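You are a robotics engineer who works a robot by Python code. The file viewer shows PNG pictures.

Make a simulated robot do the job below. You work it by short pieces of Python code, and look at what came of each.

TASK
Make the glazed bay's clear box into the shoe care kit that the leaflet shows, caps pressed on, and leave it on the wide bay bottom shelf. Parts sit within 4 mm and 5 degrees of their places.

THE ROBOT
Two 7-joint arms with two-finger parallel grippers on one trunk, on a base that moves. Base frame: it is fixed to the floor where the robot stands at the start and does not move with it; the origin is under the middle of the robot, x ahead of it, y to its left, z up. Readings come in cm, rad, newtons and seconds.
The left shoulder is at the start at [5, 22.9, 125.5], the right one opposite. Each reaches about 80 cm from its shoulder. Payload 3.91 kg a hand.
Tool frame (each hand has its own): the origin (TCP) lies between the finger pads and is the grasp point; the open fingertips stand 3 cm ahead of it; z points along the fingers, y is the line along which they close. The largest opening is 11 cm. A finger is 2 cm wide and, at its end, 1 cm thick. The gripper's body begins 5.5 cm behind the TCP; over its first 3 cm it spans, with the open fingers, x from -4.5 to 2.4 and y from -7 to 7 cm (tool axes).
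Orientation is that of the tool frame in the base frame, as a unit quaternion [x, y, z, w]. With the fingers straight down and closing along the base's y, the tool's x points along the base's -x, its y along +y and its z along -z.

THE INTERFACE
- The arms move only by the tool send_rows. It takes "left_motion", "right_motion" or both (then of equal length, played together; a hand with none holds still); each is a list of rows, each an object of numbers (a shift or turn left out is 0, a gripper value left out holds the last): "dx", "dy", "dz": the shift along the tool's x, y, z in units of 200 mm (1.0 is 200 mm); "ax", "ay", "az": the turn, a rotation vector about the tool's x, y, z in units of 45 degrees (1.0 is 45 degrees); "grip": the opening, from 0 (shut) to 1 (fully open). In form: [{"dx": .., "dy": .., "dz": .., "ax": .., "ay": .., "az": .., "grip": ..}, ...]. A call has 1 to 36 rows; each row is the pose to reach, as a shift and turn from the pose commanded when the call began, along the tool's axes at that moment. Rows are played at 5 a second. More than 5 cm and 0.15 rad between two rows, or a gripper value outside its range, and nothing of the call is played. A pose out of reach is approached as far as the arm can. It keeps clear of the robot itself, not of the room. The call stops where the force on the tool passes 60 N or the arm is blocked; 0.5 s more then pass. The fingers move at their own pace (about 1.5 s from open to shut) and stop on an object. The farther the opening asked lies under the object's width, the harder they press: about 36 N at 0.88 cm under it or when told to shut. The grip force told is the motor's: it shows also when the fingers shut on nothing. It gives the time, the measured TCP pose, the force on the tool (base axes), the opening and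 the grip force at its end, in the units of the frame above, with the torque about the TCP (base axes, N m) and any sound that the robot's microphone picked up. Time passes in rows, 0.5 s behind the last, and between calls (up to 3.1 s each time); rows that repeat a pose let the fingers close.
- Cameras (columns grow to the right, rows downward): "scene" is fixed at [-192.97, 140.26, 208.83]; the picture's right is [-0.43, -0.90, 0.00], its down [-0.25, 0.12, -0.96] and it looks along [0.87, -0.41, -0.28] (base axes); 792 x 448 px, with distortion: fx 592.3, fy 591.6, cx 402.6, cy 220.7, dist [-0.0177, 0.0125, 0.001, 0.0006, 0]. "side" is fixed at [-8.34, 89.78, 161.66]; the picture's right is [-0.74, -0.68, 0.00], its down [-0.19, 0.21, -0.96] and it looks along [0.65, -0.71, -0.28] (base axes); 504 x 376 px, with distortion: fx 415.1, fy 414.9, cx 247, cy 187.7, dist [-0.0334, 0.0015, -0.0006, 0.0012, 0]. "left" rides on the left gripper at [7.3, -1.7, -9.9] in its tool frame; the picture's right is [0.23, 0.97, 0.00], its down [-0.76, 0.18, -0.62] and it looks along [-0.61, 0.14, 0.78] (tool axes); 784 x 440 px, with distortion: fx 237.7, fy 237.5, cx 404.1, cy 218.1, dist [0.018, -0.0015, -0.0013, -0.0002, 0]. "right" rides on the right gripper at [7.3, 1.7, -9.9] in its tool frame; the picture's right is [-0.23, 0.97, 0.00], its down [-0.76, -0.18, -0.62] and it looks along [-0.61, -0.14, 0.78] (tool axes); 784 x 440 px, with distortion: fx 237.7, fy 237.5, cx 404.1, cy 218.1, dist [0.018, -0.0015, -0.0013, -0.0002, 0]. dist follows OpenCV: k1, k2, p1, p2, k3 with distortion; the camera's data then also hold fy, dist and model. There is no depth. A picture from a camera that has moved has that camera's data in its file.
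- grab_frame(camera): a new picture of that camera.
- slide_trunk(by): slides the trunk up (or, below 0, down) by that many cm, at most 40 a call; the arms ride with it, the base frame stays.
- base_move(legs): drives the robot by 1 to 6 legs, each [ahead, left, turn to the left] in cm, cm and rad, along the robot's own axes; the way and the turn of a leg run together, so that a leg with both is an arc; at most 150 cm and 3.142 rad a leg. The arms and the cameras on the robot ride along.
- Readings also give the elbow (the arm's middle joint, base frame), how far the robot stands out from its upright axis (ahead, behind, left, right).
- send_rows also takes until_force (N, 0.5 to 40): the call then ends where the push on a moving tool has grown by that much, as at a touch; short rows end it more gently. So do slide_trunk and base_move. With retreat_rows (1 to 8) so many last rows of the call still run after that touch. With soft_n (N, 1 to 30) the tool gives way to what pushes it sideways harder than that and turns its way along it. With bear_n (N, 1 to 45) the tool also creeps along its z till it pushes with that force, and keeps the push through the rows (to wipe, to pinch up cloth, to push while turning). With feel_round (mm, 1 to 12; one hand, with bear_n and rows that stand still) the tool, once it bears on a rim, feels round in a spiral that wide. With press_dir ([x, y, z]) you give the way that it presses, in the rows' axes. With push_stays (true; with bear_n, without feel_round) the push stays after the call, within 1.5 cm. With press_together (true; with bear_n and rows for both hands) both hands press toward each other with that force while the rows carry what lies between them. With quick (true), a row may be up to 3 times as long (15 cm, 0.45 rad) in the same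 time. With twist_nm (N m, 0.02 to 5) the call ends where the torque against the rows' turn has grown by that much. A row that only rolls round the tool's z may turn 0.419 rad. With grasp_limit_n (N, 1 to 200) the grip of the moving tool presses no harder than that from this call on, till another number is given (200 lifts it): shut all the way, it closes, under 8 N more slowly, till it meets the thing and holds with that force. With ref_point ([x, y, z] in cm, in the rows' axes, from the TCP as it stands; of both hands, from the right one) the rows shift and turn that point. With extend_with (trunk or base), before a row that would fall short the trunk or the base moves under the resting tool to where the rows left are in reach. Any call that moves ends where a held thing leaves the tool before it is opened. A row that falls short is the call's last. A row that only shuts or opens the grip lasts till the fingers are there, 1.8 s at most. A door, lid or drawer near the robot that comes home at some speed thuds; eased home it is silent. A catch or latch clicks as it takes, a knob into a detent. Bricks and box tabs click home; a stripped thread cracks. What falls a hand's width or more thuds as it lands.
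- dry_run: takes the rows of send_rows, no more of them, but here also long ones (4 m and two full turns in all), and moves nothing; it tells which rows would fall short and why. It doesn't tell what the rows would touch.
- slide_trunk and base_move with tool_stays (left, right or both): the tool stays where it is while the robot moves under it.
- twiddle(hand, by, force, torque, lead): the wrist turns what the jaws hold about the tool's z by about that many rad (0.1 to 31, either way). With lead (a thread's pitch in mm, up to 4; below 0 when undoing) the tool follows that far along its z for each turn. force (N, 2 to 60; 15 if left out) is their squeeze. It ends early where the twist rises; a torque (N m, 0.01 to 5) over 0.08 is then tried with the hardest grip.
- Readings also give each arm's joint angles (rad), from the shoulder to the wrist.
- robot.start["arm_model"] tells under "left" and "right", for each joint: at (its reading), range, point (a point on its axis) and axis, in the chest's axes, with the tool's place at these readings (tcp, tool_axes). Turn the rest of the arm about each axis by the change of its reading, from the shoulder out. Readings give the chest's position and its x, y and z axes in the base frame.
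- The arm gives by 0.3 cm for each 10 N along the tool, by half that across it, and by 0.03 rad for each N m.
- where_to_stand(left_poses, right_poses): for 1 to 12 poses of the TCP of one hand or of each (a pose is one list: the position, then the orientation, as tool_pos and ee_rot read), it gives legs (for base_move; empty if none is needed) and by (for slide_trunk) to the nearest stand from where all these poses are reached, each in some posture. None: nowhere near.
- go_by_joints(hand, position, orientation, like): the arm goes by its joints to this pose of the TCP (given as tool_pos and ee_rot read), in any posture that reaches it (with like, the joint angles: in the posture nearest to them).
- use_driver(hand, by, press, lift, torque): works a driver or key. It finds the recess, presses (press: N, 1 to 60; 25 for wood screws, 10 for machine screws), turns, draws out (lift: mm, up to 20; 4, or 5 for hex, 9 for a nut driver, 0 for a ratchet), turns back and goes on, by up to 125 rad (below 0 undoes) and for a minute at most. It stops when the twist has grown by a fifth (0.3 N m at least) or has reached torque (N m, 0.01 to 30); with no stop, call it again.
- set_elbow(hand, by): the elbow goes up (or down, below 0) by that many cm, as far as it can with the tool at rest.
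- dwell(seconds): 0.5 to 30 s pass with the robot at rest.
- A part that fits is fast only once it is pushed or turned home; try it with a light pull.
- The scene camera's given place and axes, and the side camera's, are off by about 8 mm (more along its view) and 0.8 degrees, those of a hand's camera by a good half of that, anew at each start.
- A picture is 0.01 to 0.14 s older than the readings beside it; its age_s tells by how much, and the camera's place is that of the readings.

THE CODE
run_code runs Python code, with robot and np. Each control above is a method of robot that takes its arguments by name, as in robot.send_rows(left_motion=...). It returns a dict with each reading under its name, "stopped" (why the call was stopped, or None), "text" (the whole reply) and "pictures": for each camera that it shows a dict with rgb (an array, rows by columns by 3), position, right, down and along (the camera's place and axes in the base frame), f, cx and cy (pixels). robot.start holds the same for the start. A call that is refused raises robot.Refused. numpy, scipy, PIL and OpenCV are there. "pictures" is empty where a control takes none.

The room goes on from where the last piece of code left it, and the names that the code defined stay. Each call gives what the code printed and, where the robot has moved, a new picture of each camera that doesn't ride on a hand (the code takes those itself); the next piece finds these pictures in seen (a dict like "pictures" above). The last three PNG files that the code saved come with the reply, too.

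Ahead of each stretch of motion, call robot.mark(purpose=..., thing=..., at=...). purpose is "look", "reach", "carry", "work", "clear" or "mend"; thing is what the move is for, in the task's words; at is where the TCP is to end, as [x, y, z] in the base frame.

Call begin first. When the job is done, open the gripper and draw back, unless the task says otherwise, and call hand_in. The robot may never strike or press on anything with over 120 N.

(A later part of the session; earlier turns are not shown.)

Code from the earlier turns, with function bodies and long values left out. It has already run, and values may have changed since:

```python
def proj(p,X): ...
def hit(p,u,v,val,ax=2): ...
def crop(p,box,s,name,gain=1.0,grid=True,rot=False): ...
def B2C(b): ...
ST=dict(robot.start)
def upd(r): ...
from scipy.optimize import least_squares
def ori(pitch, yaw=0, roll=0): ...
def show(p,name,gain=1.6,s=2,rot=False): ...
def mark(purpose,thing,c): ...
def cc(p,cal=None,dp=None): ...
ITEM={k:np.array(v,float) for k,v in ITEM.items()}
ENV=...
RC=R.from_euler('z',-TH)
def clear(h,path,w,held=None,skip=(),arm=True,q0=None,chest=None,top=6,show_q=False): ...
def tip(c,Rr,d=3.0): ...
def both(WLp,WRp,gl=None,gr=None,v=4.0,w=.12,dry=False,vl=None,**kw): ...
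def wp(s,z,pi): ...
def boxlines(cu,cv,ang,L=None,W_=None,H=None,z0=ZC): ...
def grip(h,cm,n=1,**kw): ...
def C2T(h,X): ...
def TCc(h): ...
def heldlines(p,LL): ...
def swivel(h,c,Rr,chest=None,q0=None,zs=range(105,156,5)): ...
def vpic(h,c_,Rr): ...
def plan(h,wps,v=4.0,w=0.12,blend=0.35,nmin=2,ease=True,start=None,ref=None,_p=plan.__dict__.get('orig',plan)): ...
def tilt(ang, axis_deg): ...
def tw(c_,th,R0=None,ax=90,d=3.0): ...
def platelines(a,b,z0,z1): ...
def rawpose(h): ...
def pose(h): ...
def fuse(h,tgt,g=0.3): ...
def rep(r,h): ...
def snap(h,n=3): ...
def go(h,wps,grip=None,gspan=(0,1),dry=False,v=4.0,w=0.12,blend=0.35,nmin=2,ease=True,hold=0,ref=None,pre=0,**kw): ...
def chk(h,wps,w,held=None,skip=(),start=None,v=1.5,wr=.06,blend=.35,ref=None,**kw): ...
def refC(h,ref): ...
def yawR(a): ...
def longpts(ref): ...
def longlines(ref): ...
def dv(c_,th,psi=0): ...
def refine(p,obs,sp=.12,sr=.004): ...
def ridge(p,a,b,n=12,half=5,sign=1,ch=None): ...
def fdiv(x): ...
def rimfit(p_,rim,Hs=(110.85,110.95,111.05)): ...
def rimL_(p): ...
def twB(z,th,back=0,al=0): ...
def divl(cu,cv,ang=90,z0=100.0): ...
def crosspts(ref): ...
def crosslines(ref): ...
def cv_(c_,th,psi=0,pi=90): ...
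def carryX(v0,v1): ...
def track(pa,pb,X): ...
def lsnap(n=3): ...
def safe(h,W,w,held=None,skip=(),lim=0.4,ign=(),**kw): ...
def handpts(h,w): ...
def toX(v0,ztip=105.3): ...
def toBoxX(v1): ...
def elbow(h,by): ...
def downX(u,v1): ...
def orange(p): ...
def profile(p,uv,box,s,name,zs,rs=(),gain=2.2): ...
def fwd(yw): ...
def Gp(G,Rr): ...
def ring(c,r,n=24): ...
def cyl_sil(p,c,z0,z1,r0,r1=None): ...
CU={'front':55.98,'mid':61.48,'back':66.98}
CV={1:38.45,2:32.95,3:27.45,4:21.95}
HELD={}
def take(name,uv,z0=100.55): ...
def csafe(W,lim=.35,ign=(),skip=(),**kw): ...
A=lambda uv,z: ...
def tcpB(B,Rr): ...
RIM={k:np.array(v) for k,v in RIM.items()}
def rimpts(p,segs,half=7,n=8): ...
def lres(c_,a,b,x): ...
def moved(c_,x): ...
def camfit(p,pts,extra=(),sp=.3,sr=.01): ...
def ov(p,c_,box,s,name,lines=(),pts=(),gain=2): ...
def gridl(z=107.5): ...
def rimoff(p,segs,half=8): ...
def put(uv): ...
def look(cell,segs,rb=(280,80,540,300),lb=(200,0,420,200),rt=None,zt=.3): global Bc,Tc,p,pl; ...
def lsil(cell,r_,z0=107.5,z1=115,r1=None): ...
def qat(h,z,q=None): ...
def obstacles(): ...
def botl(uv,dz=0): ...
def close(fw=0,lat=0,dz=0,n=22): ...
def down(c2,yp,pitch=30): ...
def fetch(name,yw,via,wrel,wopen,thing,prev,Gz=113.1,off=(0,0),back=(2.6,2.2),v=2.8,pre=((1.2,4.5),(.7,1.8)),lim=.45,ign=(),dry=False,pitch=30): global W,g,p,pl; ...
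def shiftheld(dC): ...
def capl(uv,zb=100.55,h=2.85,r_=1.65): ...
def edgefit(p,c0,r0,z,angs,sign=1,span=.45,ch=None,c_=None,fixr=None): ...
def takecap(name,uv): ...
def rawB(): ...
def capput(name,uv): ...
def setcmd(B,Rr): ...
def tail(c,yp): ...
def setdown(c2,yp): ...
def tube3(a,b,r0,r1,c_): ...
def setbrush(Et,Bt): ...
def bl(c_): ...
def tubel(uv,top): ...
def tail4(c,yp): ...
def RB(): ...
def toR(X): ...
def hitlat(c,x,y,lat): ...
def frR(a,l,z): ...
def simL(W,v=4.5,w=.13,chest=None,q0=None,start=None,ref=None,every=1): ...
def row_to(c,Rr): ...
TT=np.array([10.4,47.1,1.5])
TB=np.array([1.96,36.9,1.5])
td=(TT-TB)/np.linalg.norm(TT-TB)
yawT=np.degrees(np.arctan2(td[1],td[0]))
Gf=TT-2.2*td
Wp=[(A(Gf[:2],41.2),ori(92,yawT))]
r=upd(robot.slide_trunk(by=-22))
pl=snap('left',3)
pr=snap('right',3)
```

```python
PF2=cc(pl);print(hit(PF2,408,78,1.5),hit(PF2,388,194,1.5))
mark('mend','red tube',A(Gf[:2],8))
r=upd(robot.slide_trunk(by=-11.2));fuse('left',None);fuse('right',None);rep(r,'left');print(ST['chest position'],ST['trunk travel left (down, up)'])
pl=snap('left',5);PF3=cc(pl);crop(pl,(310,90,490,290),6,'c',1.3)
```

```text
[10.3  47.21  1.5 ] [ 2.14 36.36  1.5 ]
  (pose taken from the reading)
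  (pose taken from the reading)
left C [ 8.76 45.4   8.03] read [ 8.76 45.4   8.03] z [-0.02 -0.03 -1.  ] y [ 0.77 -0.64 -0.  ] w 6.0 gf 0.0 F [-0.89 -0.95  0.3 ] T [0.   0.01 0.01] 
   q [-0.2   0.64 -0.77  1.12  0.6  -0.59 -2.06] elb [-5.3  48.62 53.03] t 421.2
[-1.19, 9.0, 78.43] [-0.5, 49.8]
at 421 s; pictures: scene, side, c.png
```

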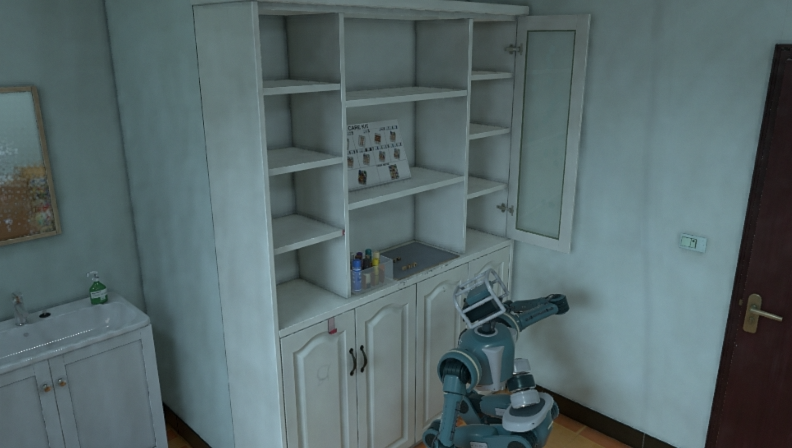

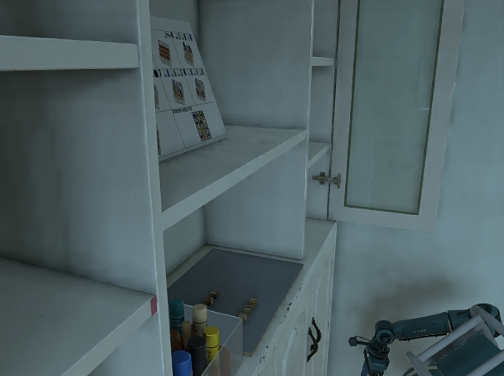

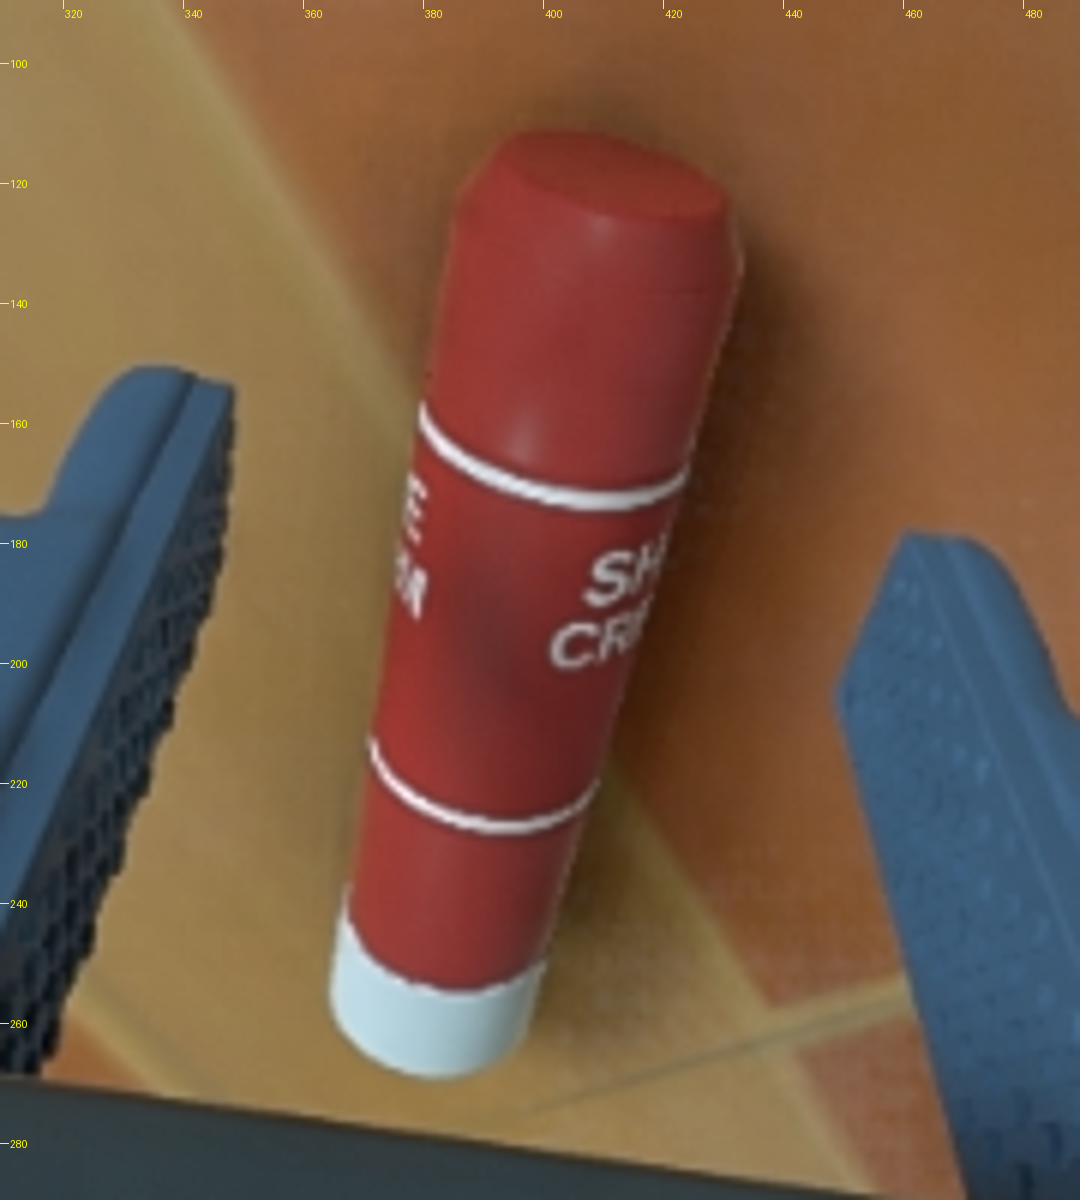

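```python
def tubelines(T,B,c_,r=1.52,rt=1.2,tp=.7):
    d=(B-T)/np.linalg.norm(B-T);n=np.cross(d,[0.3,0.1,1]);n/=np.linalg.norm(n);m=np.cross(d,n);t=np.linspace(0,2*np.pi,37)[:,None]
    rg=lambda c,r_:c+r_*(n*np.cos(t)+m*np.sin(t))
    e=T-c_['position'];e=e-d*(e@d);D=np.linalg.norm(e);e/=D;s=np.cross(d,e)
    sil=[np.array([x+sg*s*r*np.sqrt(1-(r/D)**2)-e*r*r/D for x in (T+tp*d,B)]) for sg in(1,-1)]
    return [rg(T,rt),rg(T+tp*d,r),rg(B,r)]+sil
def dpoly(P,x):
    a=P[:-1];b=P[1:];t=np.clip(((x-a)*(b-a)).sum(1)/((b-a)**2).sum(1),0,1);return np.linalg.norm(a+(b-a)*t[:,None]-x,axis=1).min()
px=lambda X,Y:np.array([310+X/6-.5,90+Y/6-.5])
obs={0:[px(540,130),px(620,138),px(700,175),px(724,205),px(670,218),px(580,203),px(505,160)],2:[px(335,1020),px(380,1065),px(440,1079),px(500,1058)],
 's':[px(452,230),px(420,400),px(369,740),px(345,900),px(742,265),px(691,470),px(600,780),px(547,960)]}
def res(x,z=1.52):
    T=np.array([x[0],x[1],z]);B=np.array([x[2],x[3],z]);L=[proj(PF3,np.concatenate([np.linspace(l[i],l[i+1],4)[:-1] for i in range(len(l)-1)]+[l[-1:]])) for l in tubelines(T,B,PF3,x[4],x[5])]
    return [dpoly(L[0],p_) for p_ in obs[0]]+[dpoly(L[2],p_) for p_ in obs[2]]+[min(dpoly(L[3],p_),dpoly(L[4],p_)) for p_ in obs['s']]
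s=least_squares(res,[10.3,47.1,2.1,36.6,1.5,1.2]);print(s.x,np.round(s.fun,1))
TT=np.array([*s.x[:2],1.52]);TB=np.array([*s.x[2:4],1.52]);td=(TT-TB)/np.linalg.norm(TT-TB);yawT=np.degrees(np.arctan2(td[1],td[0]));print(TT,TB,np.linalg.norm(TT-TB),yawT)
ov(pl,PF3,(310,90,490,290),5,'c',lines=[(l,(0,255,0)) for l in tubelines(TT,TB,PF3,s.x[4],s.x[5])],gain=1.3)
print('in tool',C2T('left',TT),C2T('left',TB))
# finger model check
for w_ in (6.0,):
  for sg in (1,-1):
    p0,R0=pose('left');print(proj(PF3,B2C(p0+R0.apply(np.array([[1,sg*w_/2,3],[-1,sg*w_/2,3]])))))
```

```text
[10.29 47.04  2.36 36.87  1.54  1.14] [0.5 0.3 1.  0.4 0.1 0.3 0.2 0.5 0.1 0.1 0.4 0.8 0.3 0.3 0.3 2.6 0.5 0.4 0.4]
[10.29 47.04  1.52] [ 2.36 36.87  1.52] 12.89068327277859 52.03081620156449
in tool [2.47 0.14 6.42] [-10.4    0.53   6.89]
[[458.02 177.16]
 [445.51 206.37]]
[[346.15 152.81]
 [343.18 186.27]]
at 421 s; pictures: c.png
```

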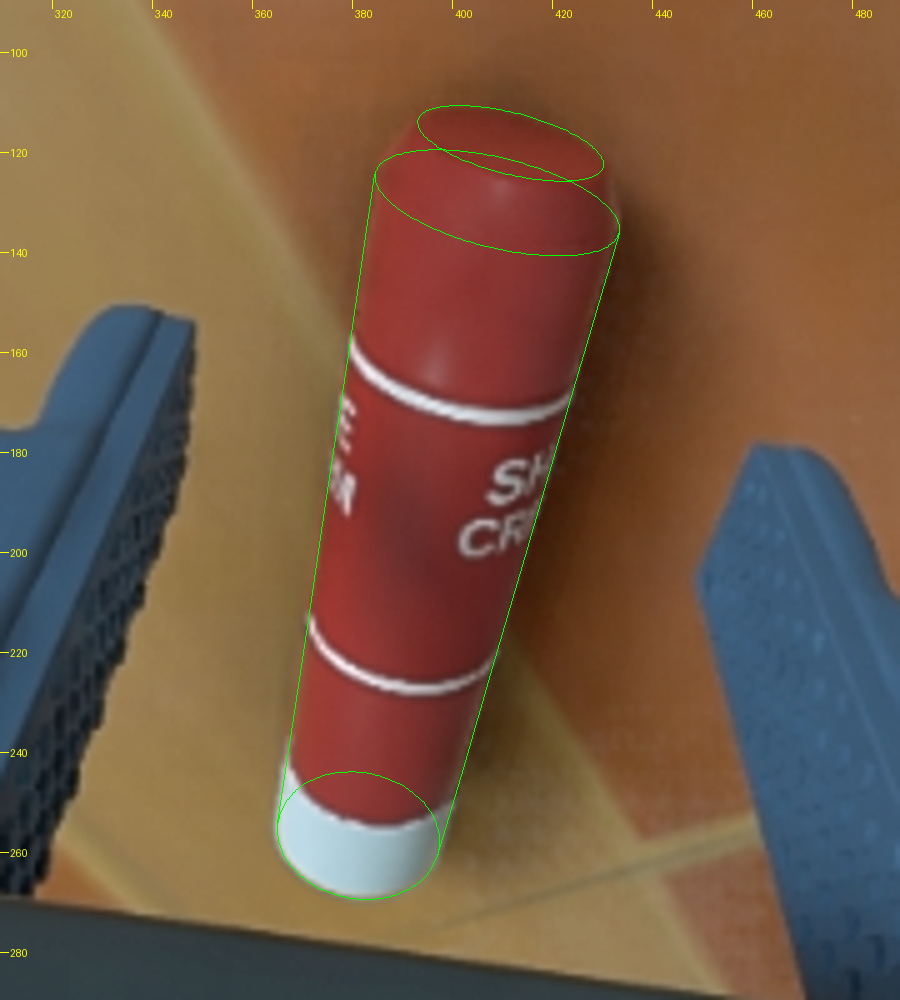

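```python
Rg=ori(92,yawT);yv=(RC*Rg).as_matrix()[:,1];zv=(RC*Rg).as_matrix()[:,2]
Gf=TT-1.75*td-0.1*yv
Pg=Gf-zv*((1.52-3.22)/zv[2]);print(Gf,Pg)
Wg=[(Pg+[0,0,2.4],Rg),(Pg,Rg)]
go('left',Wg,dry=True,v=1.2)
mark('mend','red tube',Pg)
r=go('left',Wg,grip=4.8,v=1.2,until_force=5)
pl=snap('left',3);PF4=cc(pl)
print('in tool',C2T('left',TT),C2T('left',TB))
ov(pl,PF4,(310,110,490,310),5,'c',lines=[(l,(0,255,0)) for l in tubelines(TT,TB,PF4,1.54,1.14)],gain=1.3)
```

```text
[ 9.14 45.72  1.52] [ 9.18 45.77  3.22]
6 every row is in reach
left C [ 9.22 45.75  3.21] read [ 9.32 45.7   3.2 ] z [-0.02 -0.03 -1.  ] y [ 0.79 -0.61 -0.  ] w 4.83 gf 0.1 F [0.05 0.41 0.  ] T [ 0.01 -0.   -0.02] 
   q [-0.05  0.48 -0.84  0.71  0.81 -0.43 -2.31] elb [-0.84 44.94 50.52] t 423.6
in tool [1.74 0.05 1.63] [-11.15   0.05   2.09]
at 424 s; pictures: scene, side, c.png
```

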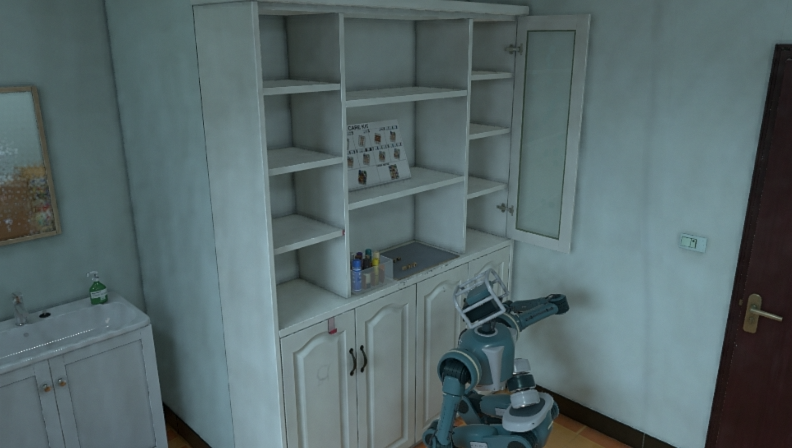

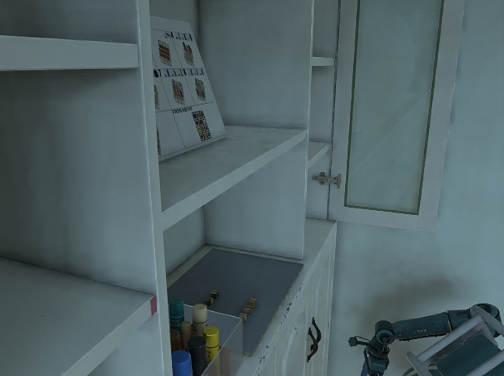

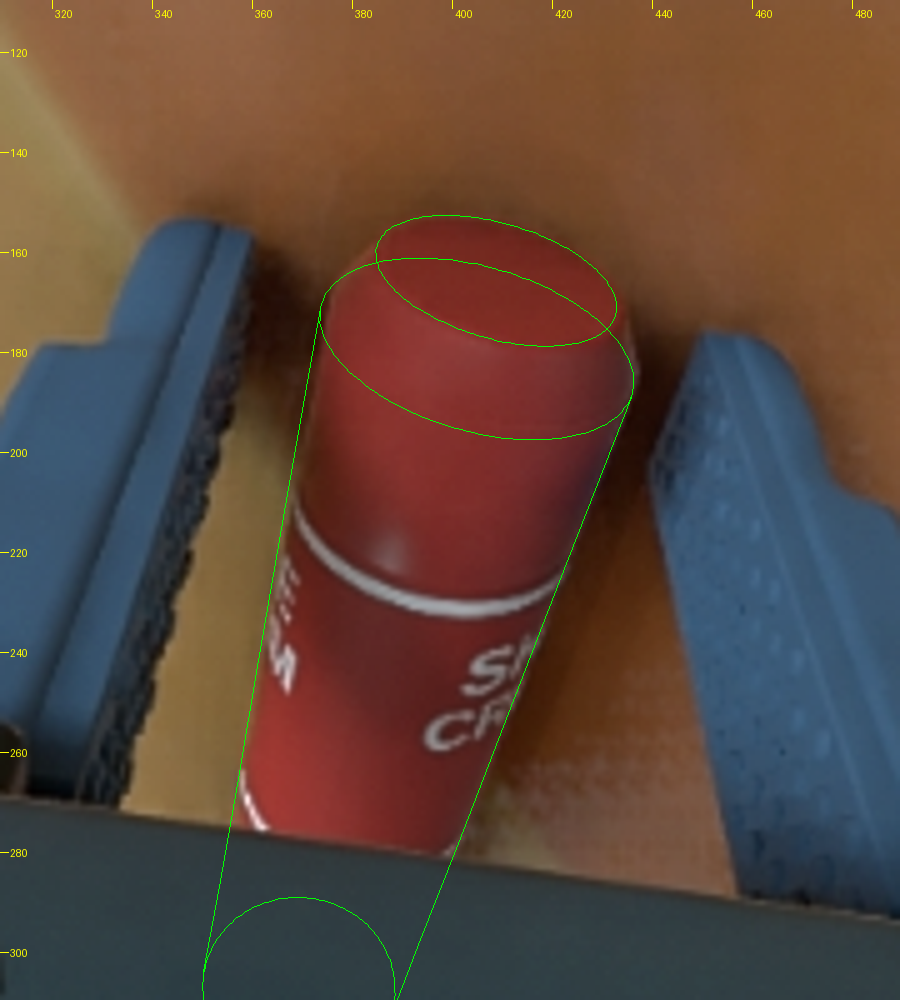

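```python
mark('mend','red tube',TCc('left'))
r=grip('left',0,n=1,grasp_limit_n=200)
pl=snap('left',3);PF5=cc(pl)
ov(pl,PF5,(310,110,490,310),5,'c',lines=[(l,(0,255,0)) for l in tubelines(TT,TB,PF5,1.54,1.14)],gain=1.3)
```

```text
left C [ 9.22 45.75  3.21] read [ 9.32 45.74  3.1 ] z [-0.02 -0.03 -1.  ] y [ 0.79 -0.61 -0.  ] w 2.94 gf 35.9 F [-0.46 -0.36 -1.1 ] T [ 0.03 -0.01 -0.02] 
   q [-0.05  0.47 -0.84  0.7   0.82 -0.43 -2.31] elb [-0.86 44.53 50.13] t 424.4
at 424 s; pictures: scene, side, c.png
```

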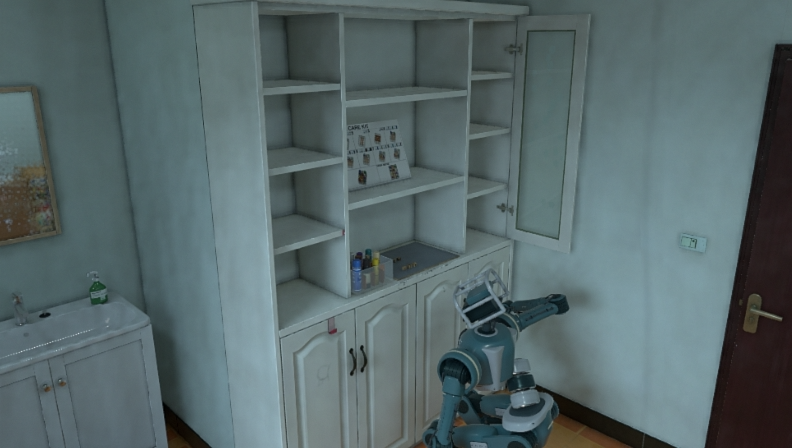

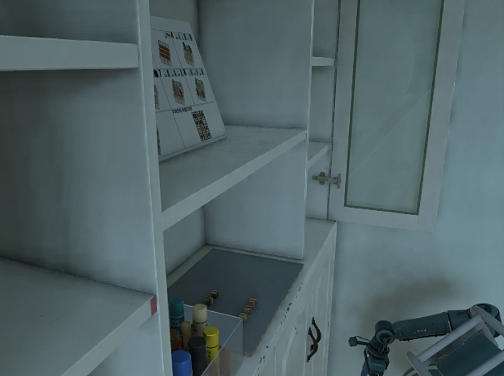

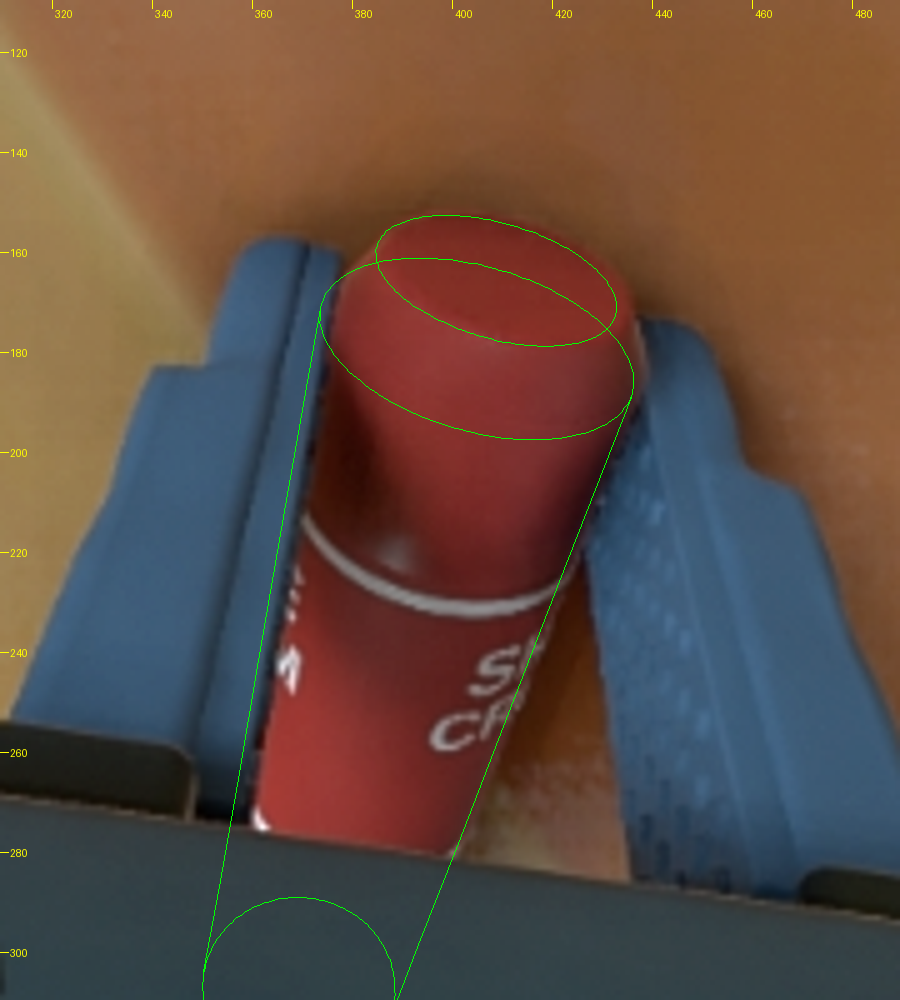

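```python
PG=pl
Tt=C2T('left',TT);Bt=C2T('left',TB);Tt[1]=Bt[1]=0
d_=(Bt-Tt)/np.linalg.norm(Bt-Tt);n_=np.cross(d_,[0,1,0]);m_=np.array([0,1.,0]);t_=np.linspace(0,2*np.pi,16)[:,None]
HELD.update(name='red',T=Tt,B=Bt,L=12.89,r=1.54,pts=np.concatenate([Tt+d_*s_+1.54*(n_*np.cos(t_)+m_*np.sin(t_)) for s_ in np.linspace(0.3,12.89,12)]))
print(Tt,Bt)
P0=TCc('left')
Wu=[(P0+[0,0,3.5],ori(92,yawT)),(P0+5*fwd(yawT)+[0,0,10],ori(74,yawT-5)),(P0+12*fwd(yawT-8)+[0,0,17],ori(52,yawT-14))]
path=simL(Wu,v=3,w=.11,every=2)
print('low',[round(float(B2C(p_+R_.apply(HELD['pts']))[:,2].min()),1) for p_,R_ in path])
print('bottom',[toR(B2C(p_+R_.apply(Bt))).round(0).tolist() for p_,R_ in path[::2]])
go('left',Wu,dry=True,v=3,w=.11)
```

```text
[1.74 0.   1.63] [-11.15   0.     2.09]
0 [-0.11  0.54 -0.81  0.86  0.71 -0.49 -2.19] 0.0 elb [ 3.43 37.42 51.07] wr [15.37 34.85 23.6 ]
2 [-0.26  0.65 -0.68  1.2   0.38 -0.59 -1.94] 0.0 elb [-0.15 40.56 53.47] wr [15.   34.7  28.18]
4 [-0.4   0.68 -0.53  1.39  0.05 -0.62 -1.79] 0.0 elb [-3.01 41.5  54.96] wr [14.46 34.65 31.47]
6 [-0.49  0.68 -0.41  1.5  -0.21 -0.6  -1.71] 0.0 elb [-4.91 41.59 55.77] wr [14.36 34.95 33.67]
8 [-0.54  0.65 -0.3   1.56 -0.43 -0.55 -1.66] 0.0 elb [-6.23 41.17 56.04] wr [14.48 35.52 34.99]
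9 [-0.55  0.65 -0.29  1.56 -0.47 -0.54 -1.65] 0.0 elb [-6.44 41.05 56.05] wr [14.52 35.65 35.18]
low [1.4, 3.7, 4.7, 5.7, 6.7, 7.6, 8.5, 9.5, 10.2, 10.6]
bottom [[6.0, 27.0, 3.0], [8.0, 29.0, 6.0], [11.0, 32.0, 8.0], [14.0, 35.0, 10.0], [18.0, 37.0, 11.0]]
10 every row is in reach
at 424 s; pictures: scene, side
```

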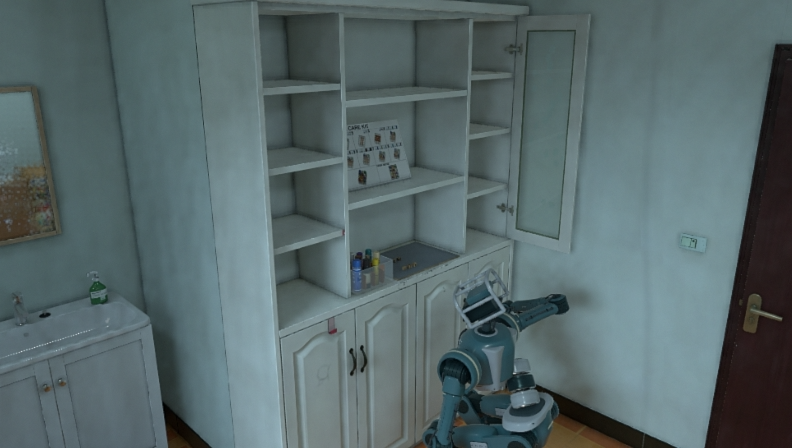

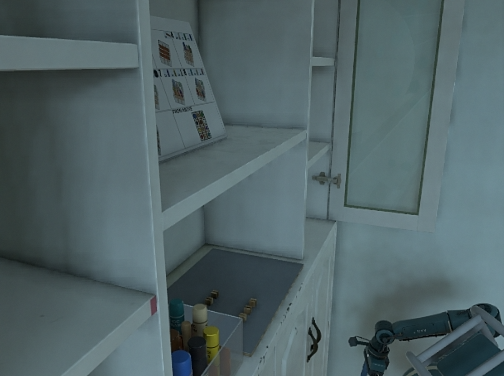

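```python
mark('mend','red tube',Wu[-1][0])
r=go('left',Wu,v=3,w=.11)
def inhand(name='c'):
    global pl
    pl=snap('left',3);c_=cc(pl)
    ov(pl,c_,(310,110,490,310),5,name,lines=[(l,(0,255,0)) for l in tubelines(refC('left',HELD['T']+[0,.12,0]),refC('left',HELD['B']+[0,.12,0]),c_,1.54,1.14)],gain=1.3)
inhand()
```

```text
left C [17.82 54.08 20.21] read [17.75 54.06 20.2 ] z [ 0.48  0.38 -0.79] y [ 0.62 -0.79  0.  ] w 2.95 gf 36.0 F [0.62 0.52 0.5 ] T [-0.01 -0.02 -0.05] 
   q [-0.53  0.68 -0.34  1.55 -0.49 -0.55 -1.57] elb [-12.73  48.16  56.57] t 426.8
at 427 s; pictures: scene, side, c.png
```

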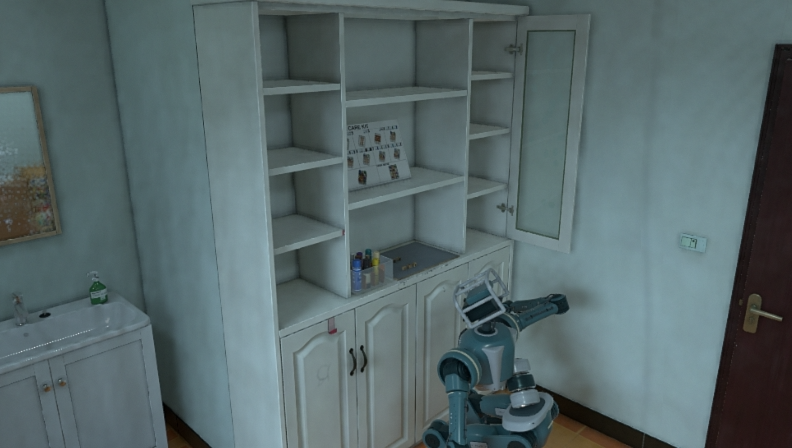

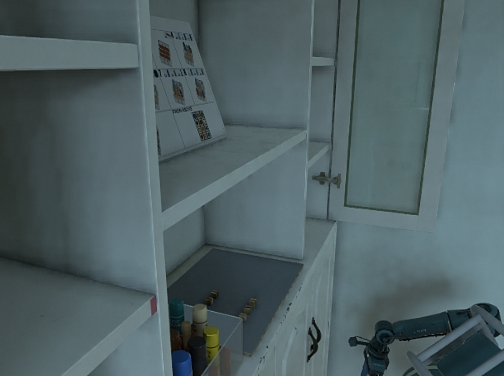

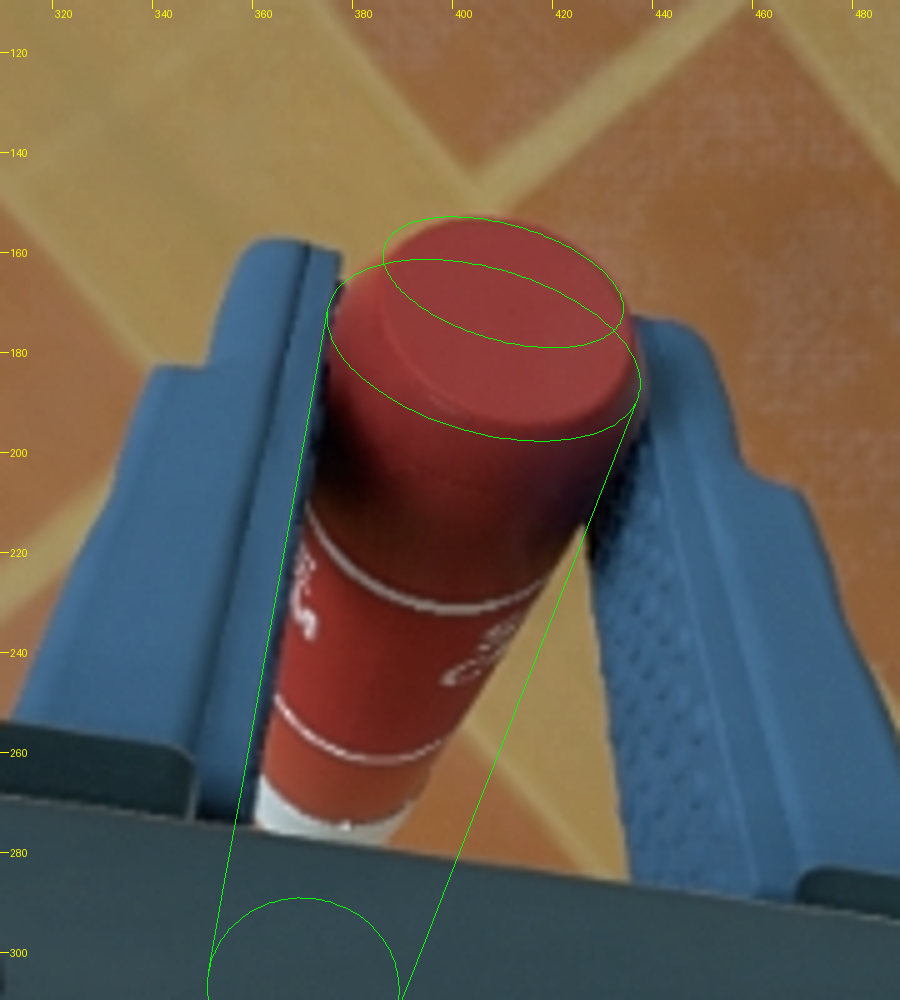

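```python
def rng(T,d,s_,r_,n=48):
    a=np.cross(d,[0.3,0.1,1.]);a/=np.linalg.norm(a);b=np.cross(d,a);t=np.linspace(0,2*np.pi,n+1)[:,None];return T+d*s_+r_*(a*np.cos(t)+b*np.sin(t))
px6=lambda X,Y:np.array([310+X/6-.5,90+Y/6-.5]);px5=lambda X,Y:np.array([310+X/5-.5,110+Y/5-.5])
SS={}
for nm,pts in dict(s1=[px6(460,455),px6(520,487),px6(600,501),px6(660,493)],s2=[px6(400,790),px6(450,818),px6(510,828),px6(570,812)],cap=[px6(370,958),px6(420,987),px6(470,992),px6(520,980)]).items():
    s0=dict(s1=3.5,s2=7.9,cap=11)[nm]
    def f(x):
        X=rng(TT,-td,x[0],1.54,96);P=proj(PF3,X);k=X[:,2]>1.52
        return [np.linalg.norm(P[k]-p_,axis=1).min() for p_ in pts]
    ss=np.arange(s0-1.5,s0+1.5,.02);e=[np.sum(np.square(f([a]))) for a in ss];SS[nm]=ss[int(np.argmin(e))];print(nm,SS[nm],min(e))
def fitheld(p,obs,x0=(1.7,.12,1.2,25,0),conv=px5):
    c_=cc(p);tp,tR=p['tcp']
    def mk(x):
        th,sd=np.radians(x[3]),np.radians(x[4]);d=np.array([-np.cos(th)*np.cos(sd),np.sin(sd),np.sin(th)*np.cos(sd)]);return np.array(x[:3]),d
    def f(x):
        T,d=mk(x);Tc=B2C(tp+tR.apply(T));dc=B2C(tR.apply(d));out=[]
        for k,pts in obs.items():
            if k=='sil':
                L=tubelines(Tc,Tc+12.89*dc,c_,1.54,1.14)[3:];L=[proj(c_,np.linspace(l[0],l[1],8)) for l in L];out+=[min(dpoly(l,conv(*q)) for l in L) for q in pts]
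            else:
                s_,r_=(0,1.15) if k=='top' else (SS[k],1.54);P=proj(c_,rng(Tc,dc,s_,r_,64));out+=[dpoly(P,conv(*q)) for q in pts]
        return out
    s=least_squares(f,x0,x_scale=[.1,.1,.1,1,1]);T,d=mk(s.x);print(s.x,np.round(s.fun,1));return T,d,s.x
obs=dict(top=[(480,215),(400,245),(383,300),(430,385),(530,425),(600,400),(630,330),(570,240)],s1=[(320,530),(380,590),(450,609),(520,595)],s2=[(290,715),(340,750),(390,760),(430,750)],cap=[(280,795),(320,820),(360,825),(400,812)],sil=[(548,575),(445,740),(415,800),(640,400)])
T1,d1,x1=fitheld(pl,obs)
print('axis crosses x=0 at z',T1[2]+d1[2]*(T1[0]/-d1[0]),'s',T1[0]/-d1[0],' x=-1: z',T1[2]+d1[2]*((T1[0]+1)/-d1[0]),'s',(T1[0]+1)/-d1[0],' x=1: s',(T1[0]-1)/-d1[0])
def drawheld(p,T,d,name='c'):
    c_=cc(p);tp,tR=p['tcp'];Tc=B2C(tp+tR.apply(T));dc=B2C(tR.apply(d))
    ov(p,c_,(310,110,490,310),5,name,lines=[(l,(0,255,0)) for l in [rng(Tc,dc,0,1.15)]+[rng(Tc,dc,s_,1.54) for s_ in SS.values()]+tubelines(Tc,Tc+12.89*dc,c_,1.54,1.14)[3:]],gain=1.3)
drawheld(pl,T1,d1)
```

```text
s1 2.8200000000000007 1.0751669256807486
s2 7.619999999999974 0.3805863188244696
cap 10.859999999999971 0.37224298122673416
[ 1.7   0.13  1.15 20.92  0.16] [0.8 0.6 0.8 0.7 2.3 1.4 0.  0.3 0.3 1.3 1.2 0.9 0.4 0.  0.3 0.3 0.  0.2 0.2 0.2 0.5 1.7 0.9 7.7]
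axis crosses x=0 at z 1.7936801822765807 s 1.8148509350949316  x=-1: z 2.17604084061037 s 2.885462289936935  x=1: s 0.7442395802529284
at 427 s; pictures: c.png
```

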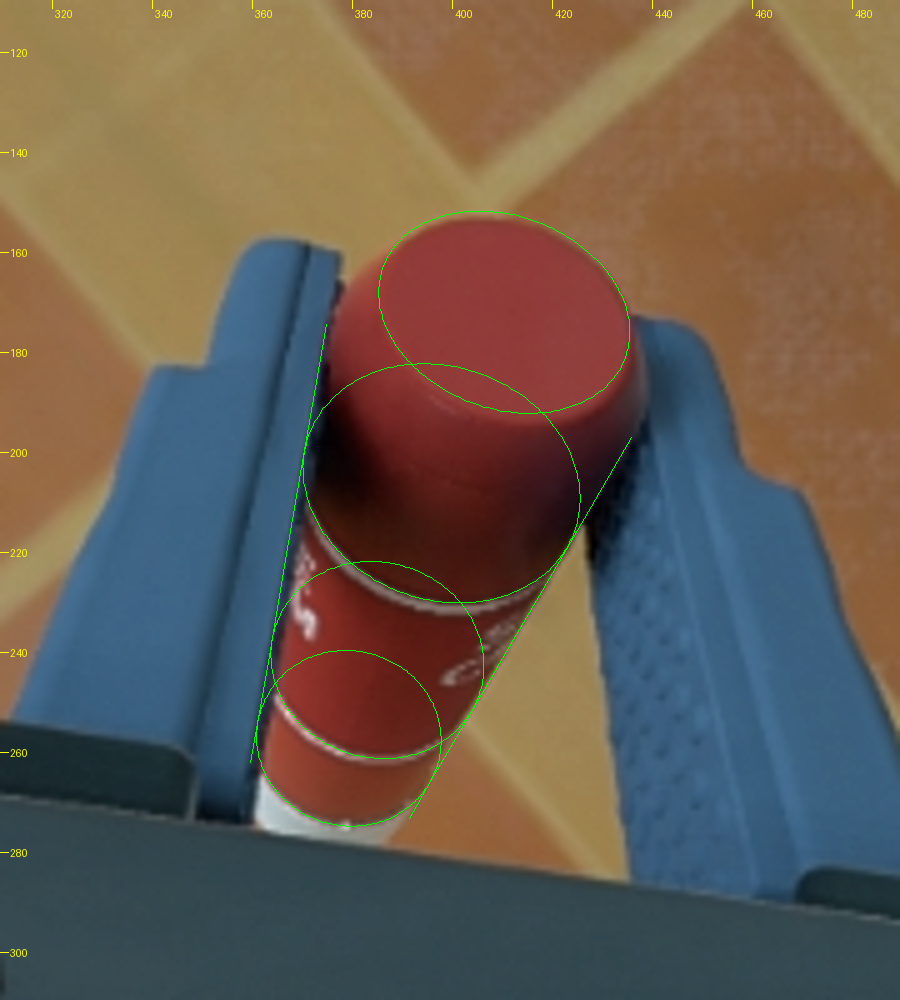

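```python
def setheld(T,d):
    T=np.array([T[0],0,T[2]]);d=np.array([d[0],0,d[2]]);d/=np.linalg.norm(d);n_=np.cross(d,[0,1,0]);m_=np.array([0,1.,0]);t_=np.linspace(0,2*np.pi,16)[:,None]
    HELD.update(name='red',T=T,B=T+12.89*d,L=12.89,r=1.54,pts=np.concatenate([T+d*s_+1.54*(n_*np.cos(t_)+m_*np.sin(t_)) for s_ in np.linspace(0.3,12.89,12)]))
obs['sil']=obs['sil'][:3];T1,d1,x1=fitheld(pl,obs);setheld(T1,d1);PH1=pl
P0=TCc('left')
Wu=[(P0+np.array([10,-1.5,15.]),ori(23,22))]
path=simL(Wu,v=3,w=.11,every=2)
go('left',Wu,dry=True,v=3,w=.11)
mark('mend','red tube',Wu[-1][0])
r=go('left',Wu,v=3,w=.11)
pl=snap('left',3);drawheld(pl,T1,d1)
```

```text
[ 1.68  0.15  1.06 21.47 -0.32] [0.1 0.3 0.6 0.3 0.7 0.2 0.3 0.4 0.2 0.4 0.3 0.1 0.1 0.3 0.3 0.5 0.3 0.1 0.2 0.6 0.8 1.  0.1]
0 [-0.55  0.68 -0.31  1.59 -0.54 -0.55 -1.56] 0.0 elb [-6.17 41.72 56.72] wr [14.56 35.44 35.87]
2 [-0.6   0.66 -0.23  1.7  -0.72 -0.52 -1.53] 0.0 elb [-7.49 41.38 57.15] wr [15.05 34.74 38.41]
4 [-0.63  0.63 -0.16  1.79 -0.91 -0.46 -1.48] 0.0 elb [-8.34 40.8  57.16] wr [15.92 34.33 40.63]
6 [-0.64  0.6  -0.1   1.85 -1.07 -0.4  -1.43] 0.0 elb [-8.68 40.1  56.8 ] wr [17.01 34.2  42.34]
7 [-0.63  0.59 -0.09  1.86 -1.1  -0.39 -1.42] 0.0 elb [-8.7  39.95 56.69] wr [17.24 34.19 42.63]
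8 every row is in reach
left C [27.89 52.6  35.22] read [28.05 52.66 35.25] z [ 0.85  0.35 -0.39] y [ 0.38 -0.93  0.  ] w 2.95 gf 36.3 F [ 0.4  -0.36 -0.6 ] T [0.01 0.03 0.01] 
   q [-0.63  0.58 -0.07  1.86 -1.07 -0.37 -1.46] elb [-14.83  45.66  56.28] t 428.8
at 429 s; pictures: scene, side, c.png
```

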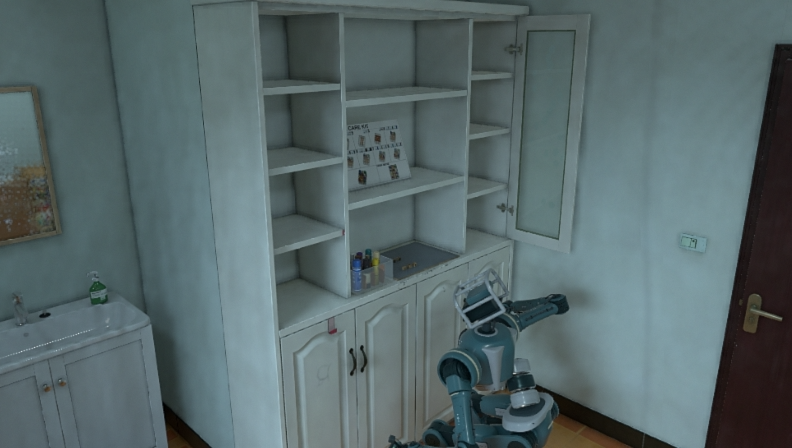

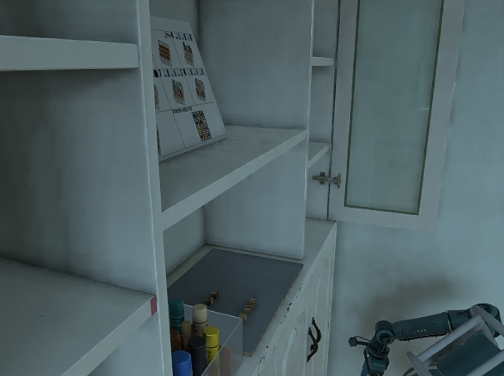

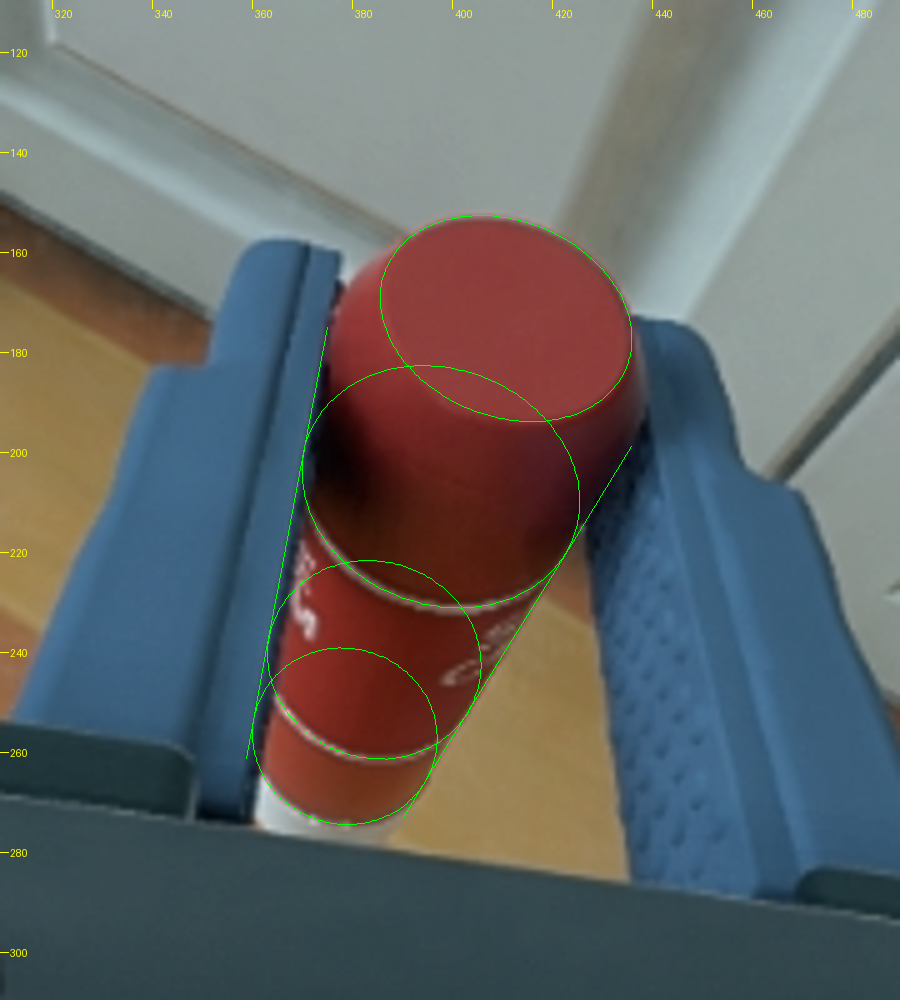

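```python
mark('mend','red tube',TCc('left')+[0,0,40])
r=upd(robot.slide_trunk(by=40));fuse('left',None);fuse('right',None);rep(r,'left');rep(r,'right');print(ST['chest position'],ST['trunk travel left (down, up)'])
pl=snap('left',3);drawheld(pl,T1,d1)
print(ITEM);print(CU,CV);print(RIM);print({k:ENV[k] for k in ('box0','box1','box2','box3','shelf')})
```

```text
(pose taken from the reading)
  (pose taken from the reading)
left C [28.08 52.86 75.12] read [28.08 52.86 75.12] z [ 0.85  0.35 -0.39] y [ 0.38 -0.92  0.  ] w 2.95 gf 36.3 F [-0.09 -0.82 -1.4 ] T [ 0.01 -0.    0.02] 
   q [-0.64  0.58 -0.07  1.87 -1.05 -0.38 -1.47] elb [-14.95  46.02  96.05] t 434.1
right C [ 29.65 -36.12  98.41] read [ 29.65 -36.12  98.41] z [ 0.2   0.05 -0.98] y [ 0.26 -0.97  0.  ] w 7.04 gf 0.2 F [-0.11  0.57 -0.1 ] T [-0.   -0.01  0.  ] 
   q [ 1.15  2.39 -1.48  2.31 -1.44  1.02 -0.15] elb [ -2.43 -38.66 127.34] t 434.1
[-1.12, 8.97, 118.21] [-40.5, 9.8]
{'brush1': array([ 61.48,  38.45, 112.86,   1.7 ]), 'green': array([ 66.98,  38.45, 115.23,   2.  ]), 'blue': array([ 56.02,  38.56, 115.18,   2.  ]), 'white': array([ 66.95,  33.05, 113.65,   1.8 ]), 'brown': array([ 61.56,  32.99, 113.65,   1.8 ]), 'black': array([ 55.94,  32.92, 113.6 ,   1.8 ]), 'capW': array([ 66.95,  32.95, 114.15,   1.7 ]), 'capB': array([ 61.53,  32.95, 114.15,   1.7 ]), 'capK': array([ 55.97,  32.93, 114.15,   1.7 ]), 'purple': array([ 66.98,  27.45, 112.75,   1.45]), 'yellow': array([ 55.98,  27.45, 112.75,   1.45]), 'brush2': array([ 61.48,  27.45, 112.95,   1.7 ]), 'teal': array([ 66.98,  21.95, 113.  ,   1.55]), 'beige': array([ 61.48,  21.95, 113.25,   1.55])}
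{'front': 55.98, 'mid': 61.48, 'back': 66.98} {1: 38.45, 2: 32.95, 3: 27.45, 4: 21.95}
{'back': array([[ 69.77,  19.15, 110.9 ],
       [ 69.77,  41.25, 110.9 ]]), 'front': array([[ 53.19,  19.15, 110.9 ],
       [ 53.19,  41.25, 110.9 ]]), 'left': array([[ 53.19,  41.25, 110.9 ],
       [ 69.77,  41.25, 110.9 ]]), 'right': array([[ 53.19,  19.15, 110.9 ],
       [ 69.77,  19.15, 110.9 ]])}
{'box0': ('box', array([ 53.16,  30.28, 105.47]), array([11.05,  0.15,  5.48]), np.float64(-1.570796326794897)), 'box1': ('box', array([ 61.44,  19.23, 105.47]), array([8.28, 0.15, 5.48]), np.float64(-2.1466547908160113e-16)), 'box2': ('box', array([ 69.72,  30.28, 105.47]), array([11.05,  0.15,  5.48]), np.float64(1.5707963267948966)), 'box3': ('box', array([ 61.44,  41.33, 105.47]), array([8.28, 0.15, 5.48]), np.float64(3.141592653589793)), 'shelf': ('box', array([ 72.  ,   5.75, 140.9 ]), array([18.  , 38.75,  1.6 ]), 0.0)}
at 434 s; pictures: scene, side, c.png
```

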